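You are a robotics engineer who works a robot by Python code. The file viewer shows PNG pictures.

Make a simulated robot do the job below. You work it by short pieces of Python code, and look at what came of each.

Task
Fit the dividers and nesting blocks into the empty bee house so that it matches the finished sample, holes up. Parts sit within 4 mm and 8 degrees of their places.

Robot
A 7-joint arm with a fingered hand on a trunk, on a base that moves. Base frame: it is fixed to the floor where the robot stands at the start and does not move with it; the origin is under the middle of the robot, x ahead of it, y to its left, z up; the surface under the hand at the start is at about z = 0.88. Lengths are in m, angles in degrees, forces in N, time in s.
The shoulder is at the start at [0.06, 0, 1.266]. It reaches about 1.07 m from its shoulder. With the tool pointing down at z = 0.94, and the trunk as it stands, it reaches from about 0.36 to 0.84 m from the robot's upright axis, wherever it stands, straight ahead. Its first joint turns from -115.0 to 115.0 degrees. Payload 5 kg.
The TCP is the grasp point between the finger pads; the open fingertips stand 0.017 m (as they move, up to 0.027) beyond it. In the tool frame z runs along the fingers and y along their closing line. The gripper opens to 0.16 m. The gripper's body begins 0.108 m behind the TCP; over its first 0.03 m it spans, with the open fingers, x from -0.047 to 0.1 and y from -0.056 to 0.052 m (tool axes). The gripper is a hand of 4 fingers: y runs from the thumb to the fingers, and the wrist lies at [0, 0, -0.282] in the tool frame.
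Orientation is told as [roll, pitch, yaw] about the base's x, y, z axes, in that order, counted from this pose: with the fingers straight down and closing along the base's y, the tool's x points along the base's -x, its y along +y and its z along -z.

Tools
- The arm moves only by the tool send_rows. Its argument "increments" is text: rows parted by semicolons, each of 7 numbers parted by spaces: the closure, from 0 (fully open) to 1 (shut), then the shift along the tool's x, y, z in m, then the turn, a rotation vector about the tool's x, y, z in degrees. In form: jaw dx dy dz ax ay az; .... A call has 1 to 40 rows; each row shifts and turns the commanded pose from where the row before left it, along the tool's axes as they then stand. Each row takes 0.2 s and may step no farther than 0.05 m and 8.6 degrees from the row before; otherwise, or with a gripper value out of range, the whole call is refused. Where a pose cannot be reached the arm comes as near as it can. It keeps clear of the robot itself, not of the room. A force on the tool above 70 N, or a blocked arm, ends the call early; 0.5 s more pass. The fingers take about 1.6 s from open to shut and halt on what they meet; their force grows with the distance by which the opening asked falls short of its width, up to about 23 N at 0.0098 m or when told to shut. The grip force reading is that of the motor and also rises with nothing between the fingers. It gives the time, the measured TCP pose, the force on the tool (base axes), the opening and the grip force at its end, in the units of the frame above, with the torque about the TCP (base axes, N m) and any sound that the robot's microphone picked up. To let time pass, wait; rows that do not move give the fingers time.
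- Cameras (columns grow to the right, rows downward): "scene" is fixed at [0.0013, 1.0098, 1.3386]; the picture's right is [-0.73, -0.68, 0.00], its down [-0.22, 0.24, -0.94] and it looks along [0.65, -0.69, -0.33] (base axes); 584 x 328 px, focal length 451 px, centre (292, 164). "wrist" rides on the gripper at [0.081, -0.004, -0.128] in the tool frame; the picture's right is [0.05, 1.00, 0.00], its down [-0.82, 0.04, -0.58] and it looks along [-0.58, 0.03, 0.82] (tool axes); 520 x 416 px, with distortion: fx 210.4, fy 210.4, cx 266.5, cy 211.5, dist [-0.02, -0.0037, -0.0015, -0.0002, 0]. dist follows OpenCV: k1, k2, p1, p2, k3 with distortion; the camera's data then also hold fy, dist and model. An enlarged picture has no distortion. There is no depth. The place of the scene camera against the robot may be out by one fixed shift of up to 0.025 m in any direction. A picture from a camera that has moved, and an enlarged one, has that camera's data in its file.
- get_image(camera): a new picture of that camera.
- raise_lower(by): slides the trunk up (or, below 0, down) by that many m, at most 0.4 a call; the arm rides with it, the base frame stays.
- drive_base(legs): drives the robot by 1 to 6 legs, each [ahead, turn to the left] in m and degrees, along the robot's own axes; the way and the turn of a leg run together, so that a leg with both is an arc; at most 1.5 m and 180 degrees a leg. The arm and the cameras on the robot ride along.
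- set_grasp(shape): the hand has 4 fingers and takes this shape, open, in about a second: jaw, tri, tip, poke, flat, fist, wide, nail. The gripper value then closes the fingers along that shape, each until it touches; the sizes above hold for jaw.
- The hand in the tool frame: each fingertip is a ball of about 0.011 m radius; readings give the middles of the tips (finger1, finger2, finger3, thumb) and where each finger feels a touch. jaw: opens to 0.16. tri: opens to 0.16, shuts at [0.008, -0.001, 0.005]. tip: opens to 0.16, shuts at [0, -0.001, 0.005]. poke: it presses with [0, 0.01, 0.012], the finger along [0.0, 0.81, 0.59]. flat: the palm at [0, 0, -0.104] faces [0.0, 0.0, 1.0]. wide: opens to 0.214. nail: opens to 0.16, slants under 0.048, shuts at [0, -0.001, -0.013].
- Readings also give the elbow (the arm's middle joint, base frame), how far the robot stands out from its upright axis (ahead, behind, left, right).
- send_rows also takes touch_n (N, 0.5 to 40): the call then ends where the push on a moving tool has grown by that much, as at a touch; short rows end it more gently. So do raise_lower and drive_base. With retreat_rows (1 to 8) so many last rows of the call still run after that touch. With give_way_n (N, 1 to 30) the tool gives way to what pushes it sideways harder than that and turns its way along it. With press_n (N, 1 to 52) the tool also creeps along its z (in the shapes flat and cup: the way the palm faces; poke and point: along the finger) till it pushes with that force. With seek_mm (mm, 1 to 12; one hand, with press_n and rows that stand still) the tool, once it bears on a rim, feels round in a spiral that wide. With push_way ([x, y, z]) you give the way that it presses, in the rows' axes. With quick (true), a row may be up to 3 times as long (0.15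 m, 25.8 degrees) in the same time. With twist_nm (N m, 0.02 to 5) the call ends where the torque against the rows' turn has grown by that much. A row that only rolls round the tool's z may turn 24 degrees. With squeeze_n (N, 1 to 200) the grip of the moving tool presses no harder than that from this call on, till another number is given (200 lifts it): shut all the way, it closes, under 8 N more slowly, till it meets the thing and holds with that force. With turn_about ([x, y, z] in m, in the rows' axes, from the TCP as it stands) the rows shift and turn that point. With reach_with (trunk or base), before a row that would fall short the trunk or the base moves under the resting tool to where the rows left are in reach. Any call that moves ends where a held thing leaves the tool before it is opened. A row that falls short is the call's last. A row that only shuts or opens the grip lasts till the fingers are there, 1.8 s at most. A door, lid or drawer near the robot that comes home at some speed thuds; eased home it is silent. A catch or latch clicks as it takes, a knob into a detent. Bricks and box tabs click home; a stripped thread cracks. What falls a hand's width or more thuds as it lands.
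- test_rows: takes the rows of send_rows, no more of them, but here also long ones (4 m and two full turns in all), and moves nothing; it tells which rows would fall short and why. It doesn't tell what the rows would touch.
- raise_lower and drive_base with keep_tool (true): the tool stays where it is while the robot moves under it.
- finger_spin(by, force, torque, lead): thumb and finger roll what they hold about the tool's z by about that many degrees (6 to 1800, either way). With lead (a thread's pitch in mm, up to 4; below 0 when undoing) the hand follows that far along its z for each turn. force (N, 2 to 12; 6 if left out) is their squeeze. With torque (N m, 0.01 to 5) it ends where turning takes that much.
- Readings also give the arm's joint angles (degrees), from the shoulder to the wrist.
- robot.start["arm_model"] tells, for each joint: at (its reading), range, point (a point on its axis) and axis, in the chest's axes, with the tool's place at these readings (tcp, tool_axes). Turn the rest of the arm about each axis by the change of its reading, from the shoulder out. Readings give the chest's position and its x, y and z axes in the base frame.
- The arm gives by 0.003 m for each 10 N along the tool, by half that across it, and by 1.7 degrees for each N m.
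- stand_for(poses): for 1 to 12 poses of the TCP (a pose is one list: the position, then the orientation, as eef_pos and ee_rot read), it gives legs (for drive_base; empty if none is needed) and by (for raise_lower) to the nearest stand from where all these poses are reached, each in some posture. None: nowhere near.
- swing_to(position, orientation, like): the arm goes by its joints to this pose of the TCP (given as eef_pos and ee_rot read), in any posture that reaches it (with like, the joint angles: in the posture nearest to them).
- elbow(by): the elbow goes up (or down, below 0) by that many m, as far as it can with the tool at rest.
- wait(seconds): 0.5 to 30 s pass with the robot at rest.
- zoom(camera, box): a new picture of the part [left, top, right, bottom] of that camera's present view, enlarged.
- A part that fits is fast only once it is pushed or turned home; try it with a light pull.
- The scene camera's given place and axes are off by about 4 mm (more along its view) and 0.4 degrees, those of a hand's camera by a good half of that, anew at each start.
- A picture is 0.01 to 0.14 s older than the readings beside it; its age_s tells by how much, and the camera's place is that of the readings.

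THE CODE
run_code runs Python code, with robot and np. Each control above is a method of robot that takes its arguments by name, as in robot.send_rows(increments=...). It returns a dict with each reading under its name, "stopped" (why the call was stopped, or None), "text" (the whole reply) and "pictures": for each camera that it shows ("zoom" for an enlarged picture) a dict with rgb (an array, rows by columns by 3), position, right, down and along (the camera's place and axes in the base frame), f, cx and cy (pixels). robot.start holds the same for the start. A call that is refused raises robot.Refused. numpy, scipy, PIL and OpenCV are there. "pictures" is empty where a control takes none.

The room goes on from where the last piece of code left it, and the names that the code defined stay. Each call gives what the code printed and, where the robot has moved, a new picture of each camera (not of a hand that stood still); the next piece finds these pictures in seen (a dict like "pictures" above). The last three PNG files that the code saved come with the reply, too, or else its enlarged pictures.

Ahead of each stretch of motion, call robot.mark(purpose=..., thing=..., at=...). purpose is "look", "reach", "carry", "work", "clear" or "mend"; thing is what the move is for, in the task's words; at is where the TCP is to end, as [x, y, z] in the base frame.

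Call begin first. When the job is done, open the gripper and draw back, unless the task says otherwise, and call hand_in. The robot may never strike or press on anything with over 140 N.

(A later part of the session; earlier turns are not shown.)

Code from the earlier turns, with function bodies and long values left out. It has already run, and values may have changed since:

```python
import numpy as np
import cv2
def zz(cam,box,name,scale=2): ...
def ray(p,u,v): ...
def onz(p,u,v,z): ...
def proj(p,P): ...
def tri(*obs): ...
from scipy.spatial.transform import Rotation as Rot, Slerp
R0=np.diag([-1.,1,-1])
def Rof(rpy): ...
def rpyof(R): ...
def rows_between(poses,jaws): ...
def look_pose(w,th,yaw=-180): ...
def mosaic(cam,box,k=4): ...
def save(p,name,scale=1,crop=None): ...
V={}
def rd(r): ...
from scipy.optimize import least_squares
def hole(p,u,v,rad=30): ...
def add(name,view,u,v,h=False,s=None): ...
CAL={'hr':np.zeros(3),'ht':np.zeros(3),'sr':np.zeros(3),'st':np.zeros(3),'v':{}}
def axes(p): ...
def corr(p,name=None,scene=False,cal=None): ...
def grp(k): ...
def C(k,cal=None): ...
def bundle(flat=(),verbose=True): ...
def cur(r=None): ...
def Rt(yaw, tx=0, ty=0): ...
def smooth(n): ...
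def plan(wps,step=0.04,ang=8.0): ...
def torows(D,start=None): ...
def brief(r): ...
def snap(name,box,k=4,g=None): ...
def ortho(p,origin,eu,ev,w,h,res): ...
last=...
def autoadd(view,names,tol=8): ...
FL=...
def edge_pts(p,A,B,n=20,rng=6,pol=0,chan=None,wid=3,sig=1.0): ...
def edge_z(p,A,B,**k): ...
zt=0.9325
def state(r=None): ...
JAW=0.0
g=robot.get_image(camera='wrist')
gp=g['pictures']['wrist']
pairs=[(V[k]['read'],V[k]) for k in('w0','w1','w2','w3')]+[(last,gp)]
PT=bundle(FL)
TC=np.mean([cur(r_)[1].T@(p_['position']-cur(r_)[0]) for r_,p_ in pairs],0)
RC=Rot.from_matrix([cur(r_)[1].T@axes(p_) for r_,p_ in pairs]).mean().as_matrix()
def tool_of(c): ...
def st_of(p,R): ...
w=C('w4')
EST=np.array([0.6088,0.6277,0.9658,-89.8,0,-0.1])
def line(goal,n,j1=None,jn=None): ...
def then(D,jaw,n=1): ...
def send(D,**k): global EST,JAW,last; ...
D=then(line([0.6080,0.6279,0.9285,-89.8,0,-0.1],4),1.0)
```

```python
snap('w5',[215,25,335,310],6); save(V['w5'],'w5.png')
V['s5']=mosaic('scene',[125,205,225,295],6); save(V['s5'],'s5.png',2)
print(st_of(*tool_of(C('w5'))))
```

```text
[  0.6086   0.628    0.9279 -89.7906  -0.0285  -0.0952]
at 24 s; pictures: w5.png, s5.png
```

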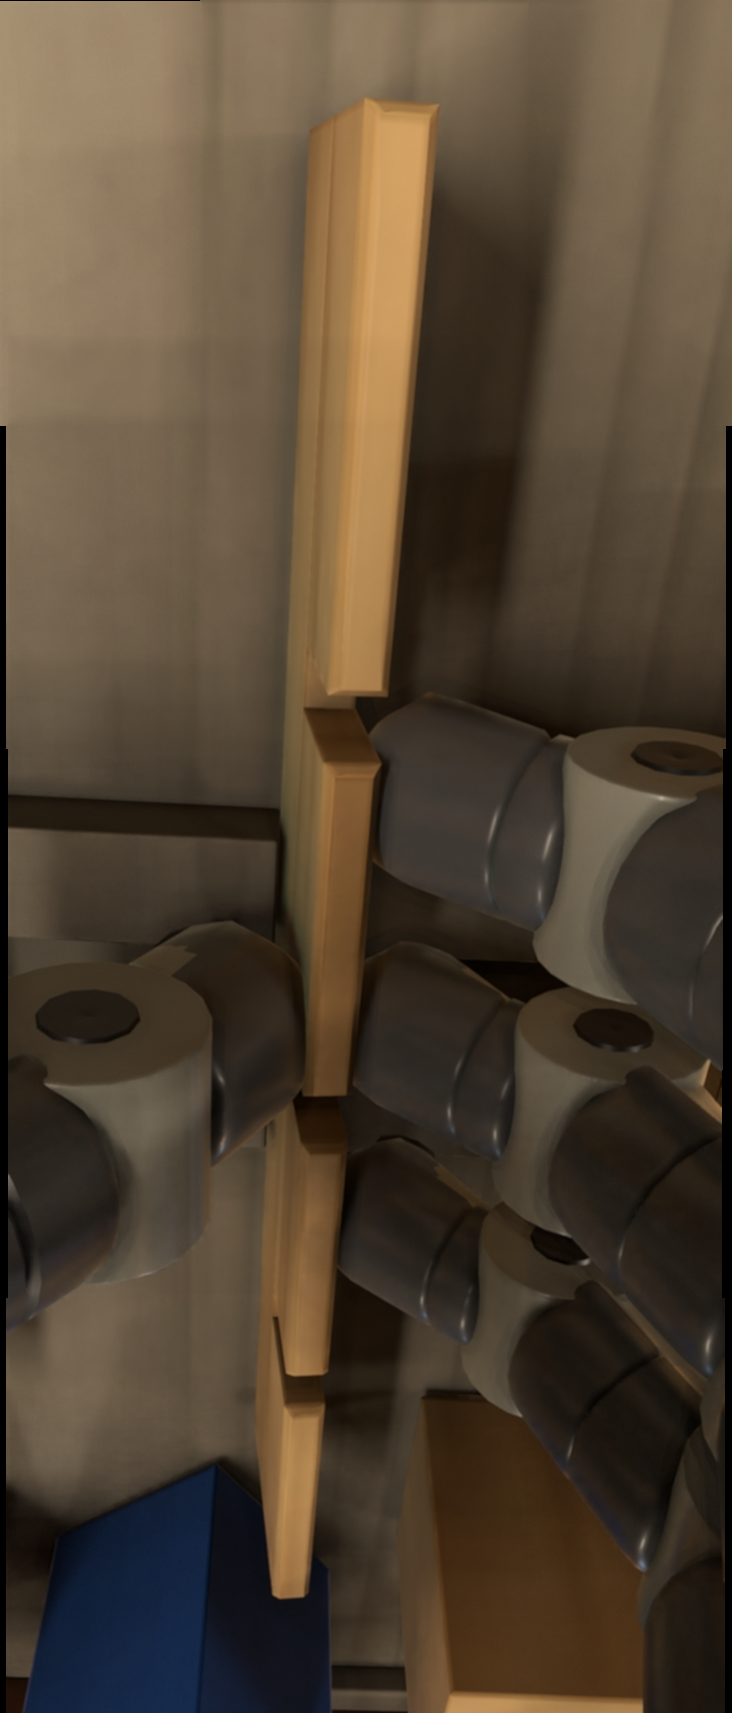

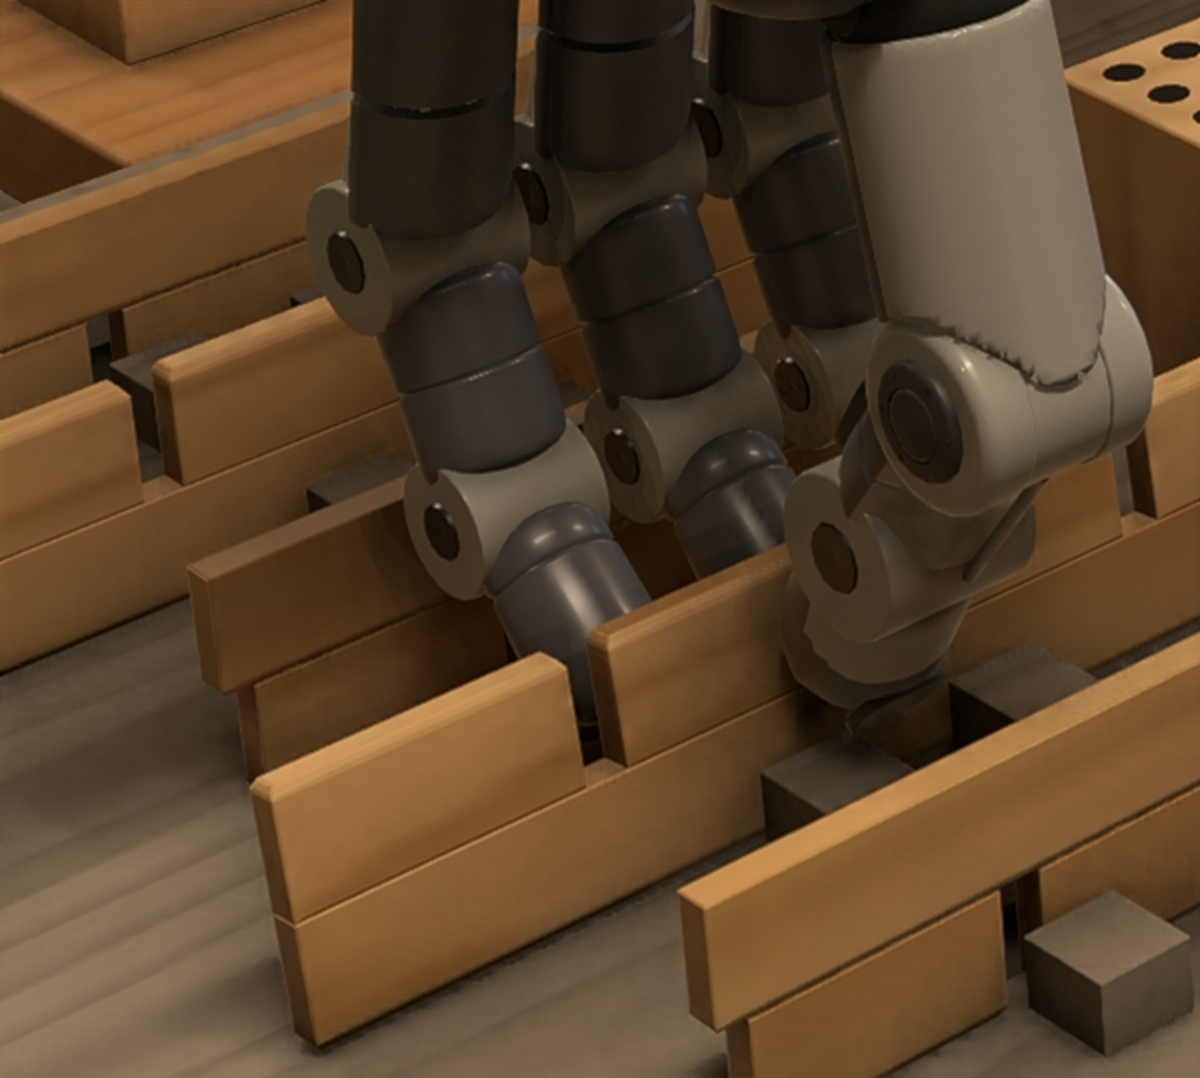

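```python
def toolcam(p):
    q=dict(p); A=RC@Rot.from_rotvec(CAL['hr']).as_matrix(); q.update(position=TC+RC@CAL['ht'],right=A[:,0],down=A[:,1],along=A[:,2]); return q
def onplane(p,u,v,ax,val):
    o,d=ray(p,u,v); return o+d*(val-o[ax])/d[ax]
tc=toolcam(V['w5'])
print('DIP f1',onplane(tc,677,757,0,.041),'f2',onplane(tc,613,1029,0,.011),'thumb IP',onplane(tc,87,1016,0,.012), onplane(tc,212,1016,0,.012))
for n in PT:
    if n[0]=='H': print(n,PT[n])
def path(wps,**k): return plan([np.r_[EST,JAW]]+[list(w) for w in wps],**k)
D1=line([0.6080,0.6279,0.952,-89.8,0,-0.1],4)
EST0=EST.copy()
D2=plan([D1[-1],[0.608,0.622,1.005,-91,0,0,1],[0.615,0.52,1.03,-125,0,0,1],[0.628,0.37,1.02,-172,0,0,1],[0.6300,0.3265,0.992,-179.8,0,0,1]])
D=np.vstack([D1,D2[1:]]); print(D[:,:4].round(3))
print(robot.test_rows(increments=torows(D))['text'])
```

```text
DIP f1 [ 0.041   0.0332 -0.0118] f2 [ 0.011   0.0329 -0.0115] thumb IP [ 0.012  -0.0232 -0.0156] [ 0.012  -0.0103 -0.0144]
H_nr [0.5172 0.2692 0.9399]
H_nl [0.5165 0.4303 0.9399]
H_fl [0.7255 0.4319 0.94  ]
H_fr [0.7259 0.2694 0.9399]
Hi_nr [0.5289 0.2811 0.9399]
Hi_nl [0.5285 0.4184 0.94  ]
Hi_fl [0.7138 0.4191 0.94  ]
Hi_fr [0.7141 0.2819 0.9399]
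H_apex [0.7906 0.3511 0.9404]
[[   0.608    0.628    0.928  -89.8  ]
 [   0.608    0.628    0.932  -89.8  ]
 [   0.608    0.628    0.94   -89.8  ]
 [   0.608    0.628    0.948  -89.8  ]
 [   0.608    0.628    0.952  -89.8  ]
 [   0.608    0.627    0.967  -89.886]
 [   0.608    0.624    0.998  -90.556]
 [   0.609    0.603    1.018  -96.946]
 [   0.611    0.58     1.024 -104.585]
 [   0.612    0.558    1.027 -112.225]
 [   0.614    0.536    1.03  -119.865]
 [   0.616    0.512    1.03  -127.505]
 [   0.618    0.49     1.03  -135.145]
 [   0.62     0.468    1.029 -142.785]
 [   0.622    0.446    1.028 -150.425]
 [   0.624    0.422    1.026 -158.065]
 [   0.626    0.396    1.023 -165.705]
 [   0.628    0.364    1.018 -173.328]
 [   0.63     0.339    1.001 -177.841]
 [   0.63     0.327    0.992 -179.8  ]]
every row is in reach
fingertips at the last pose, as now bent (base frame): [[0.661, 0.314, 0.986], [0.631, 0.314, 0.986], [0.601, 0.314, 0.986], [0.631, 0.338, 0.988]]
at 24 s; pictures: scene, wrist
```

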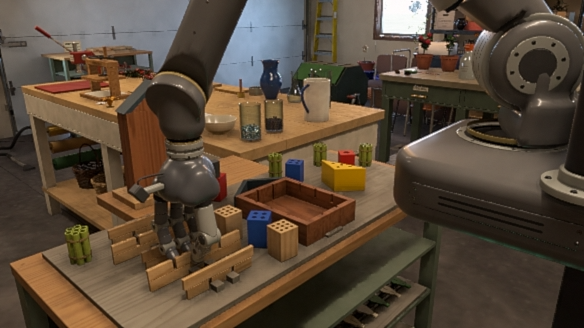

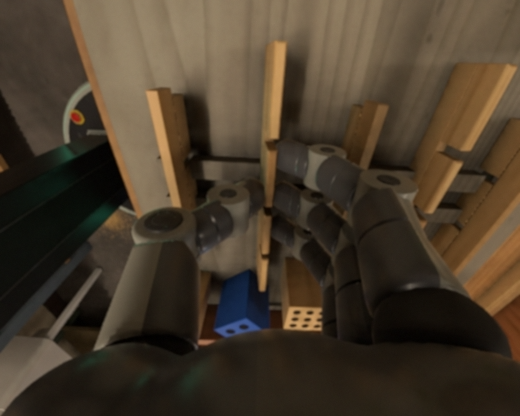

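```python
robot.mark(purpose='carry',thing='first long divider',at=[0.630,0.3265,0.936])
D=np.vstack([line([0.6080,0.6279,0.985,-89.8,0,-0.1],6)])
send(D)
snap('w6',[215,25,335,310],6); save(V['w6'],'w6.png')
V['s6']=mosaic('scene',[125,175,235,265],6); save(V['s6'],'s6.png',2)
```

```text
t 25.9 stop None pos [0.6079, 0.6288, 0.9839] rot [0.2, 0.1, -89.8] F [0.2, -0.2, -0.5] T [0.0, 0.0, -0.01] w 0.0033 gf 14.7 q [-27.1, 32.5, 4.8, 114.0, -14.7, 38.9, 26.2]
   touch [[0.0297, 0.0051, 0.0051], [0.0003, 0.0044, 0.0045], [-0.0299, 0.0045, 0.005], [-0.0002, -0.0012, 0.0046]]
   joints allow a turn about the tool's z of [240.0, -230.0]
  read-EST (mm,deg) [-0.1  0.9 -1.1 -0.   0.1 -0.1]
at 26 s; pictures: scene, wrist, w6.png, s6.png
```

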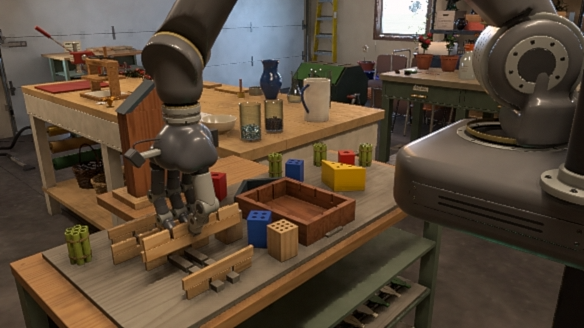

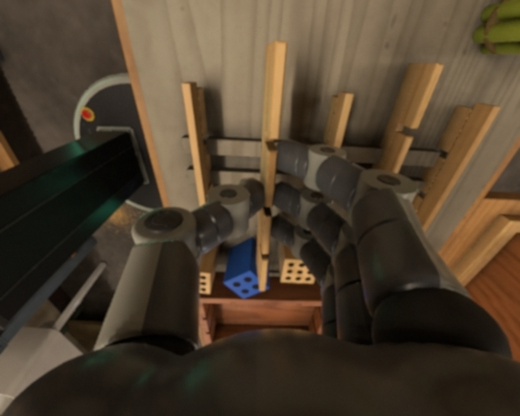

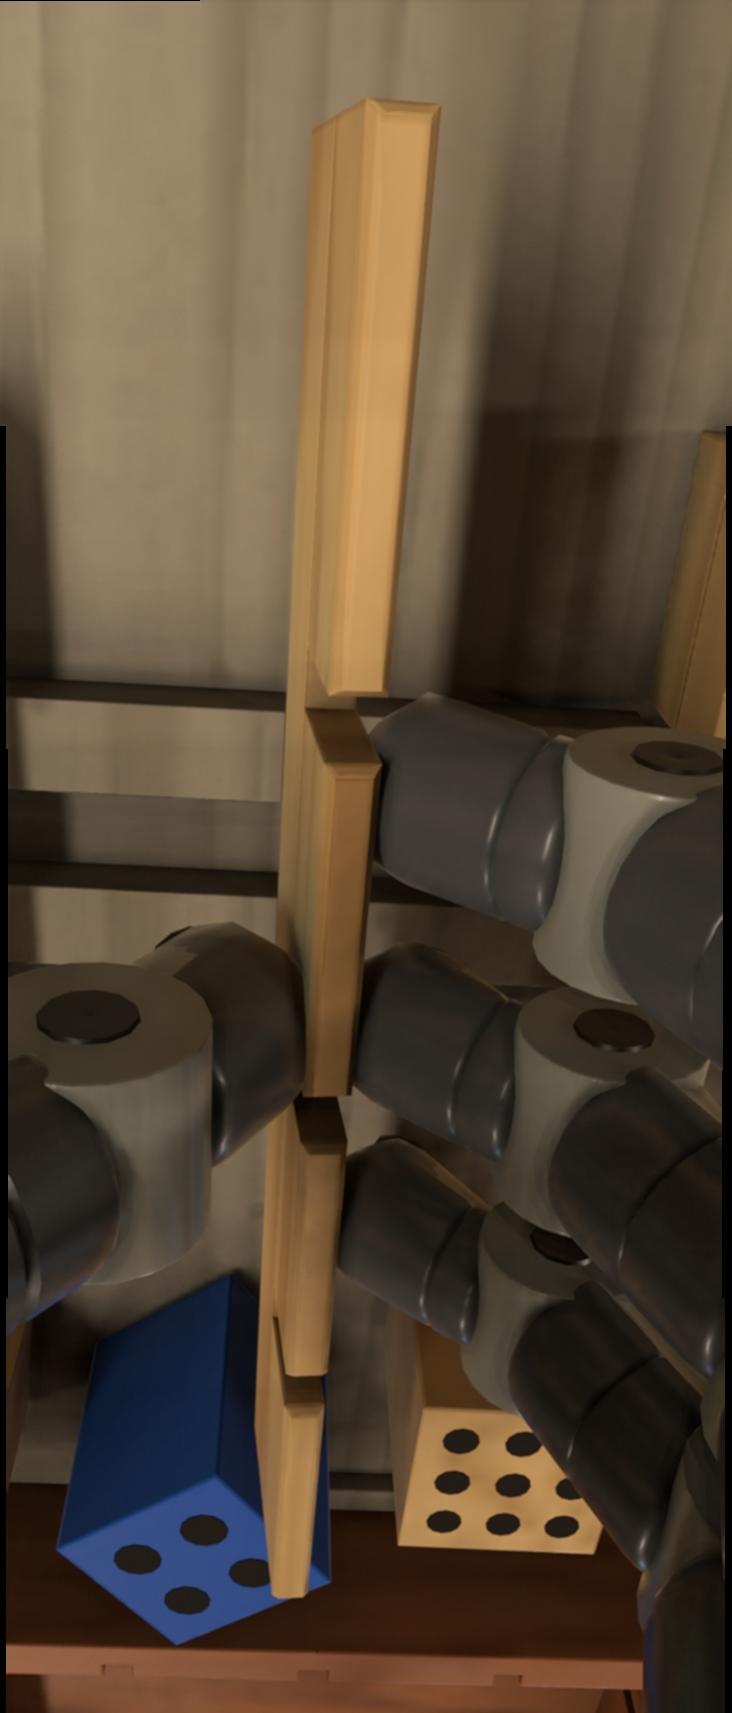

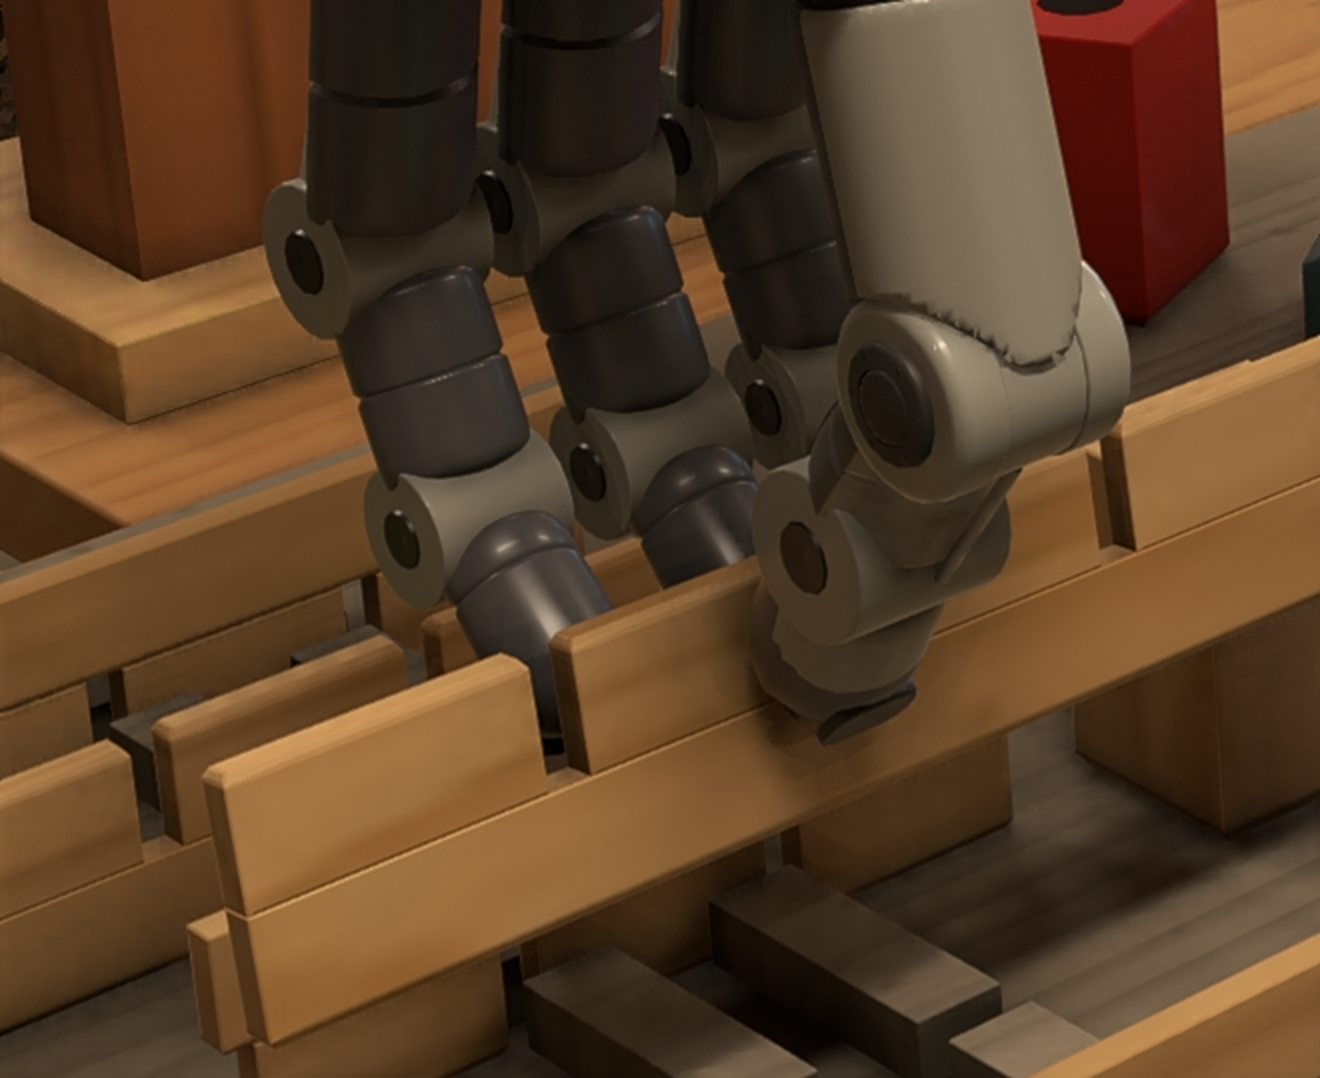

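```python
def T_apply(T,P): return np.atleast_2d(P)@T[0].T+T[1]
def T_mul(A,B): return (A[0]@B[0],A[0]@B[1]+A[1])
def T_inv(A): return (A[0].T,-A[0].T@A[1])
def T_str(T): return 'pos mm %s rot deg %s'%((T[1]*1e3).round(2),Rot.from_matrix(T[0]).as_rotvec(degrees=True).round(2))
def fit(p,T0,pts=(),edges=(),prior=(10,.01),rngs=(6,3),verbose=True,minstr=2.5):
    """pts: (P,(u,v),sigma); edges: (A,B[,dict]); prior: (deg, m) scalars or 3-vectors, in object axes"""
    def mk(x): return (T0[0]@Rot.from_rotvec(x[:3]).as_matrix(),T0[1]+T0[0]@x[3:])
    x=np.zeros(6); PP=np.array([a[0] for a in pts]).reshape(-1,3); UV=np.array([a[1] for a in pts]).reshape(-1,2); SG=np.array([a[2] if len(a)>2 else 1.5 for a in pts]).reshape(-1,1)
    E=None
    def res(x):
        T=mk(x); r=[x[:3]/np.radians(prior[0]),x[3:]/prior[1]]
        if len(PP): r.append(((proj(p,T_apply(T,PP))-UV)/SG).ravel())
        if E is not None: r.append(((proj(p,T_apply(T,E[0]))-E[1])*E[2]).sum(1)/1.0)
        return np.concatenate(r)
    if len(PP): x=least_squares(res,x,x_scale=.001,loss='soft_l1').x
    ids=[]
    for rg in (rngs if len(edges) else ()):
        T=mk(x); Ti=T_inv(T); L=[];ids=[]
        for i,e in enumerate(edges):
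            k=dict(n=10); k.update(e[2] if len(e)>2 else {})
            for P,q,nr,s in edge_pts(p,T_apply(T,e[0])[0],T_apply(T,e[1])[0],rng=rg,**k):
                if s>minstr: L.append((T_apply(Ti,P)[0],q,nr)); ids.append(i)
        E=[np.array([l[j] for l in L]) for j in range(3)]
        sol=least_squares(res,x,x_scale=.001,loss='cauchy',f_scale=1.0); x=sol.x
    T=mk(x)
    if verbose:
        if len(PP): print(' pt res',(proj(p,T_apply(T,PP))-UV).round(1).tolist())
        if E is not None:
            rr=((proj(p,T_apply(T,E[0]))-E[1])*E[2]).sum(1); ids=np.array(ids)
            print(' edge res',[(i,int((ids==i).sum()),round(float(np.median(rr[ids==i])),1)) for i in sorted(set(ids.tolist()))])
            sd=np.sqrt(np.diag(np.linalg.inv(sol.jac.T@sol.jac))); print(' sd',np.degrees(sd[:3]).round(2),(sd[3:]*1e3).round(2))
    return T
def draw(p,items,name,scale=1,crop=None):
    im=cv2.resize(p['rgb'],None,fx=scale,fy=scale,interpolation=cv2.INTER_CUBIC)
    for T,edges,col in items:
        for e in edges:
            q=(proj(p,T_apply(T,np.array([e[0],e[1]])))+.5)*scale-.5
            cv2.line(im,tuple(int(a*16) for a in q[0]),tuple(int(a*16) for a in q[1]),col,1,cv2.LINE_AA,4)
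    if crop: im=im[int(crop[1]*scale):int(crop[3]*scale),int(crop[0]*scale):int(crop[2]*scale)]
    save(im,name); return im
def box_edges(x0,x1,y0,y1,z0,z1):
    E=[]
    for y in(y0,y1):
        for z in(z0,z1): E.append(([x0,y,z],[x1,y,z]))
    for x in(x0,x1):
        for z in(z0,z1): E.append(([x,y0,z],[x,y1,z]))
        for y in(y0,y1): E.append(([x,y,z0],[x,y,z1]))
    return E
LH=.0967;TH=.003
tc=toolcam(V['w6'])
pts=[([LH,-TH,.001],(369,98)),([LH,TH,.001],(441,105)),([LH,-TH,.039],(313,130)),([LH,-TH,.02],(336,118)),([-LH,-TH,.001],(273,1594)),([-LH,TH,.001],(306,1595)),([-LH,-TH,.039],(255,1425)),
([.0441,-TH,.02],(305,708)),([.0441,TH,.02],(356,709)),([.0441,TH,.001],(381,767))]
LE=[([.094,TH,.001],[.054,TH,.001]),([-.054,TH,.001],[-.094,TH,.001]),([.094,-TH,.039],[.055,-TH,.039]),([.05,-TH,.039],[.01,-TH,.039]),([-.06,-TH,.039],[-.094,-TH,.039]),([LH,-.002,.001],[LH,.002,.001],dict(n=4)),([-LH,-.002,.001],[-LH,.002,.001],dict(n=4))]
G=fit(tc,(np.eye(3),np.array([-.0085,.002,-.004])),pts,LE); print(T_str(G))
LBOX=box_edges(-LH,LH,-TH,TH,.001,.039)
_=draw(tc,[(G,LBOX,(0,255,0))],'fit.png')
Ttool=lambda s=None:(Rt(*(EST if s is None else s)[3:6]),(EST if s is None else s)[:3].copy())
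_=draw(C('s6'),[(T_mul(Ttool(),G),LBOX,(0,255,0))],'fit2.png',2)
```

```text
pt res [[-3.6, -1.0], [0.2, -1.4], [-1.8, 2.2], [-1.4, -1.0], [-2.2, 4.9], [0.7, 1.5], [-1.0, -1.8], [-1.4, 0.0], [-0.4, 0.3], [0.6, -1.3]]
 edge res [(0, 10, -0.2), (1, 9, 0.2), (2, 3, -0.1), (3, 10, 0.0), (4, 10, -0.2), (5, 3, 0.2), (6, 4, -0.1)]
 sd [0.08 0.18 0.03] [0.06 0.04 0.27]
pos mm [-8.55  3.07 -4.14] rot deg [ 6.27 -0.2   0.17]
at 26 s; pictures: fit.png, fit2.png
```

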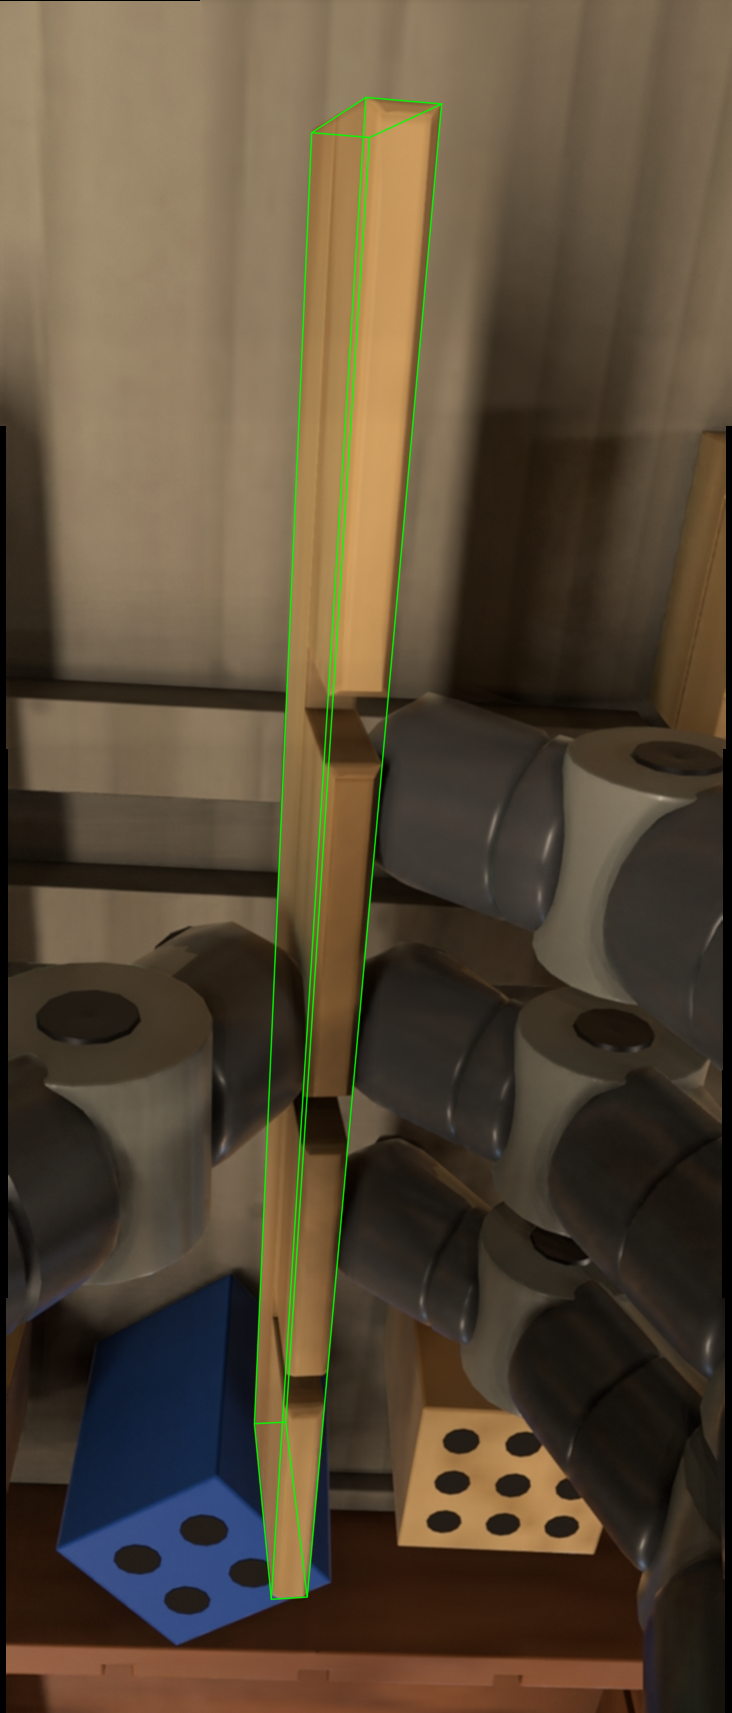

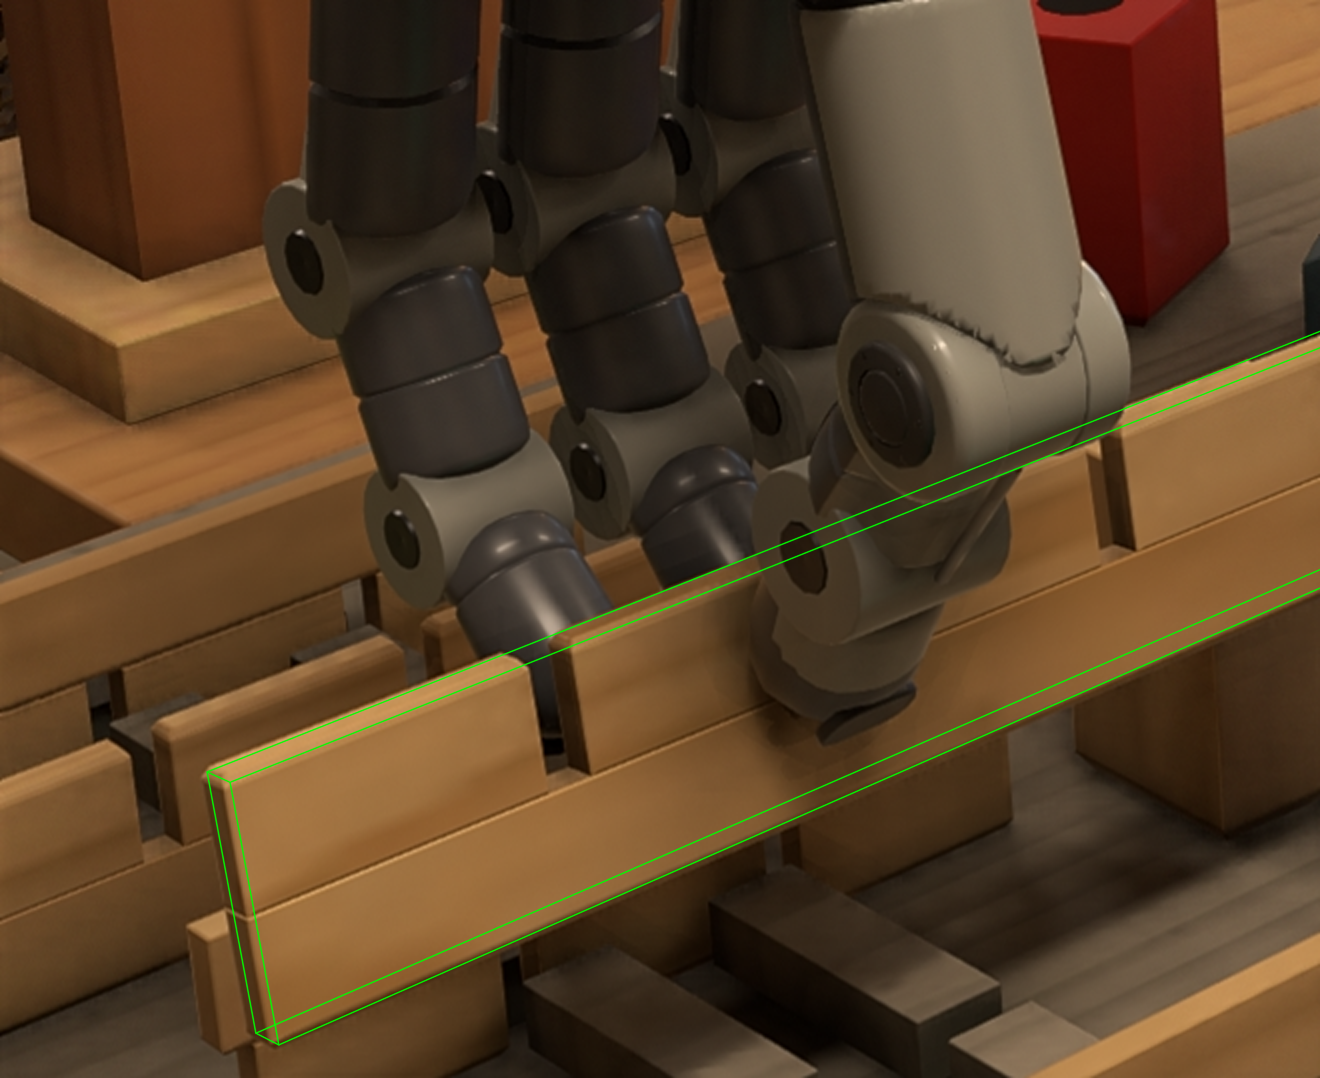

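```python
HA,HB,WALL,PITCH=.0926,.0687,.012,.0478
def house_from_PT():
    M={'Hi_nr':(-HA,-HB),'Hi_nl':(-HA,HB),'Hi_fl':(HA,HB),'Hi_fr':(HA,-HB),'H_nr':(-HA-WALL,-HB-WALL),'H_nl':(-HA-WALL,HB+WALL),'H_fl':(HA+WALL,HB+WALL),'H_fr':(HA+WALL,-HB-WALL)}
    a=np.array(list(M.values()));b=np.array([PT[n] for n in M]); c=b.mean(0); bb=b[:,:2]-c[:2]
    th=np.arctan2((a[:,0]*bb[:,1]-a[:,1]*bb[:,0]).sum(),(a*bb).sum())
    return (Rot.from_euler('z',th).as_matrix(),c)
HT=house_from_PT(); print(T_str(HT))
def goal_for(G,x,y,ztop,yaw,H=None):
    H=H or HT
    To=T_mul(H,(Rof([0,0,yaw]),np.array([x,y,ztop])))
    Tt=T_mul(To,T_inv(G)); return st_of(Tt[1],Tt[0])
g=goal_for(G,0,-PITCH/2,0.052,-180); print(g)
D=path([[0.609,0.618,1.015,-94,0,0,1],[0.616,0.52,1.032,-126,g[4]*.3,0,1],[0.628,0.37,1.02,-172,g[4]*.9,g[5],1],np.r_[g,1]])
print(len(D),robot.test_rows(increments=torows(D))['text'])
send(D)
snap('w7',[190,0,350,335],6); save(V['w7'],'w7.png')
V['s7']=mosaic('scene',[230,140,365,250],6); save(V['s7'],'s7.png',1.6)
```

```text
pos mm [621.29 350.18 939.94] rot deg [0.   0.   0.22]
[   0.6299    0.3289    0.9875 -179.6028   -6.2689   -0.2373]
15 every row is in reach
fingertips at the last pose, as now bent (base frame): [[0.661, 0.316, 0.984], [0.631, 0.316, 0.983], [0.601, 0.316, 0.983], [0.631, 0.34, 0.983]]
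t 29.2 stop None pos [0.6307, 0.328, 0.9881] rot [6.5, 0.2, -179.4] F [-0.7, -0.5, -1.0] T [-0.01, 0.01, 0.01] w 0.0033 gf 14.4 q [-17.7, 28.9, -21.9, 124.0, -0.5, 33.4, 73.4]
   touch [[0.03, 0.0045, 0.0052], [0.0003, 0.0046, 0.005], [-0.0303, 0.005, 0.0051], [0.0, -0.0013, 0.005]]
   joints allow a turn about the tool's z of [180.0, -290.0]
  read-EST (mm,deg) [ 0.78 -0.94  0.58  0.21 -0.23 -0.03]
at 29 s; pictures: scene, wrist, s7.png
```

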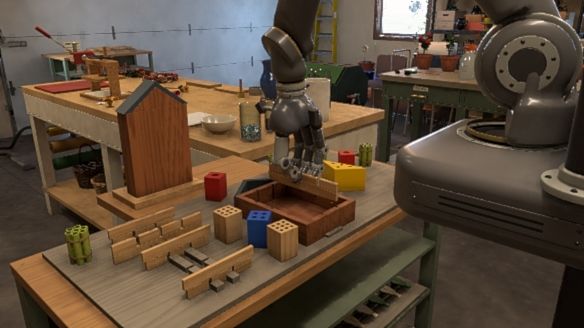

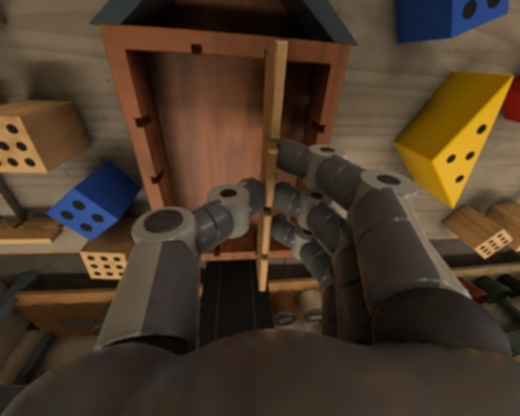

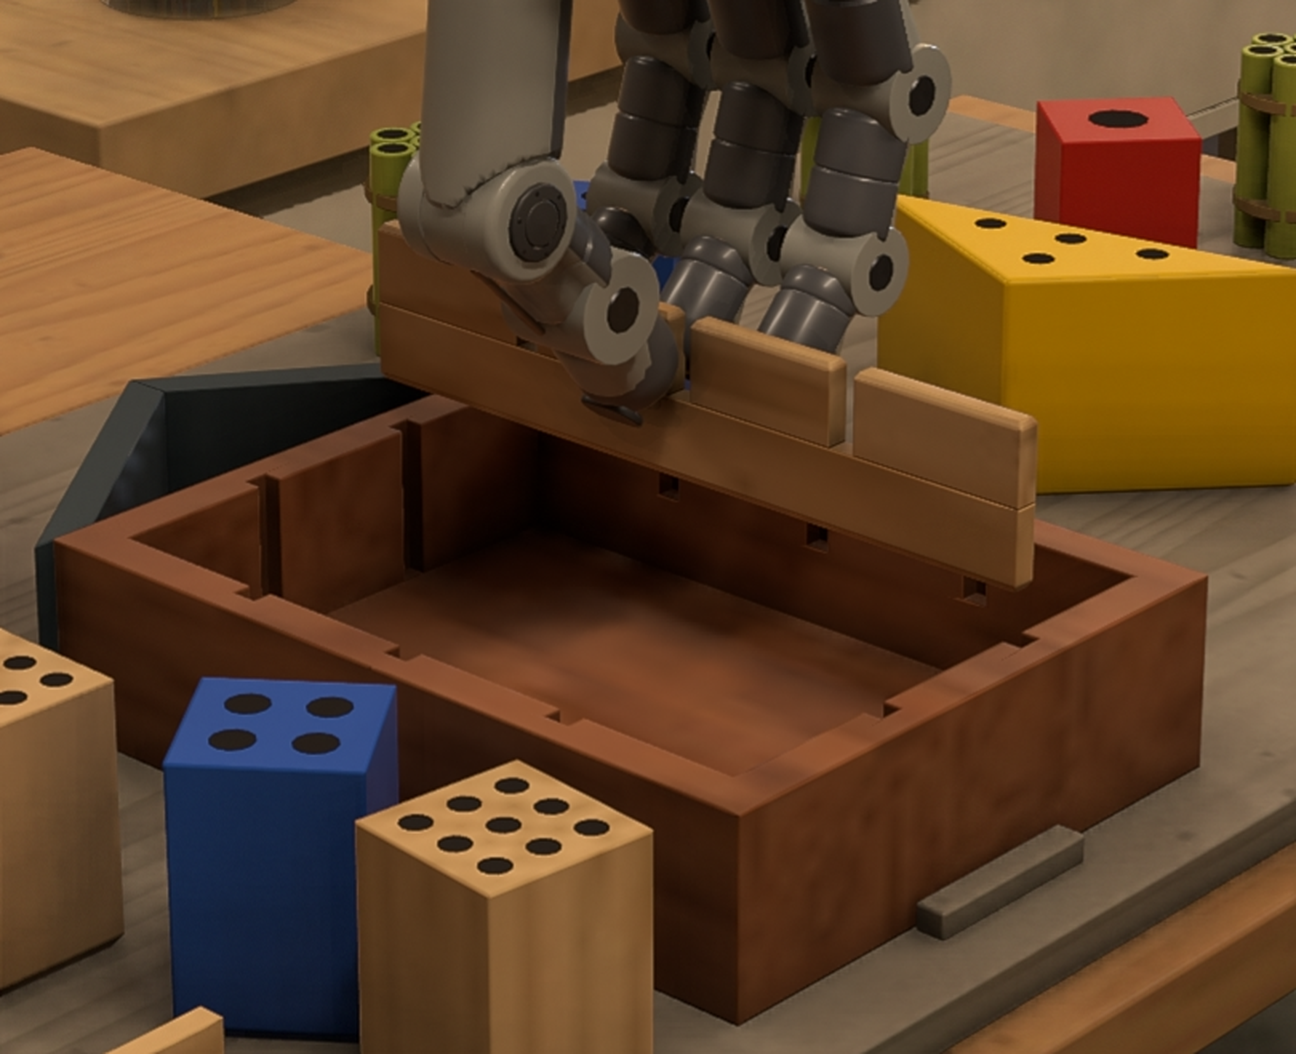

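```python
snap('w7a',[0,0,520,300],4,g='w7')
autoadd('w7a',['woodC','woodD','blueB0','blueB1','blueB2','blueB3','Y0','Y1','Y2','Y3','woodB','woodC2','woodD2'],tol=12)
PT=bundle(FL); HT=house_from_PT(); print(T_str(HT))
print(st_of(*tool_of(C('w7'))),EST)
snap('w7h',[90,0,365,300],6,g='w7')
GW,GD=.0035,.005
def house_edges():
    E=[]
    ao,bo=HA+WALL,HB+WALL
    for s in(-1,1):
        E+=[([s*ao,-bo,0],[s*ao,bo,0]),([-ao,s*bo,0],[ao,s*bo,0])]
        ys=[-HB,-PITCH/2-GW,-PITCH/2+GW,PITCH/2-GW,PITCH/2+GW,HB]
        for i in range(5):
            x=s*(HA+(GD if i%2 else 0)); E.append(([x,ys[i],0],[x,ys[i+1],0]))
            if i: E.append(([s*HA,ys[i],0],[s*(HA+GD),ys[i],0]))
        xs=[-HA,-PITCH-GW,-PITCH+GW,-GW,GW,PITCH-GW,PITCH+GW,HA]
        for i in range(7):
            y=s*(HB+(GD if i%2 else 0)); E.append(([xs[i],y,0],[xs[i+1],y,0]))
            if i: E.append(([xs[i],s*HB,0],[xs[i],s*(HB+GD),0]))
    return E
HE=house_edges()
_=draw(C('w7h'),[(HT,HE,(0,255,0))],'fit.png'); print(_.shape)
save(V['w7h'],'raw.png',2,(400,100,1300,500))
```

```text
hr [ 0.1543  0.2348 -0.0246] +- [0.0451 0.0582 0.0722] ht [0.5512 2.1082 0.9729] +- [0.4412 1.4931 2.0985] 
sr [0.2977 0.1463 0.3951] st [ 3.6795 10.848  -8.2807]
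w0 [ 0.0368  0.0486 -0.0496] [-0.224   0.0059  0.0301]
w1 [0.06   0.009  0.0558] [0.2058 0.3027 0.2664]
w3 [-0.0356  0.1247  0.0172] [-0.5804 -0.282  -0.2858]
w4 [-0.0415 -0.044  -0.0248] [ 0.2955 -0.0552  0.2457]
w7 [ 0.0396 -0.0257  0.0114] [ 0.238   0.0197 -0.2498]
w0 rms 0.39 []
w1 rms 0.27 []
s0 rms 0.89 [('H_nl', [-2.0, 1.9]), ('H_fr', [-3.6, -1.5])]
w7a rms 0.04 []
w1h rms 0.44 []
w3 rms 0.53 []
w4 rms 0.78 [('woodC1', [3.4, -0.3])]
pos mm [620.82 350.34 939.83] rot deg [0.   0.   0.17]
[   0.631     0.3297    0.9885 -179.3622   -6.4881   -0.281 ] [   0.6299    0.3289    0.9875 -179.6028   -6.2689   -0.2373]
(1819, 1685, 3)
at 29 s; pictures: fit.png, raw.png
```

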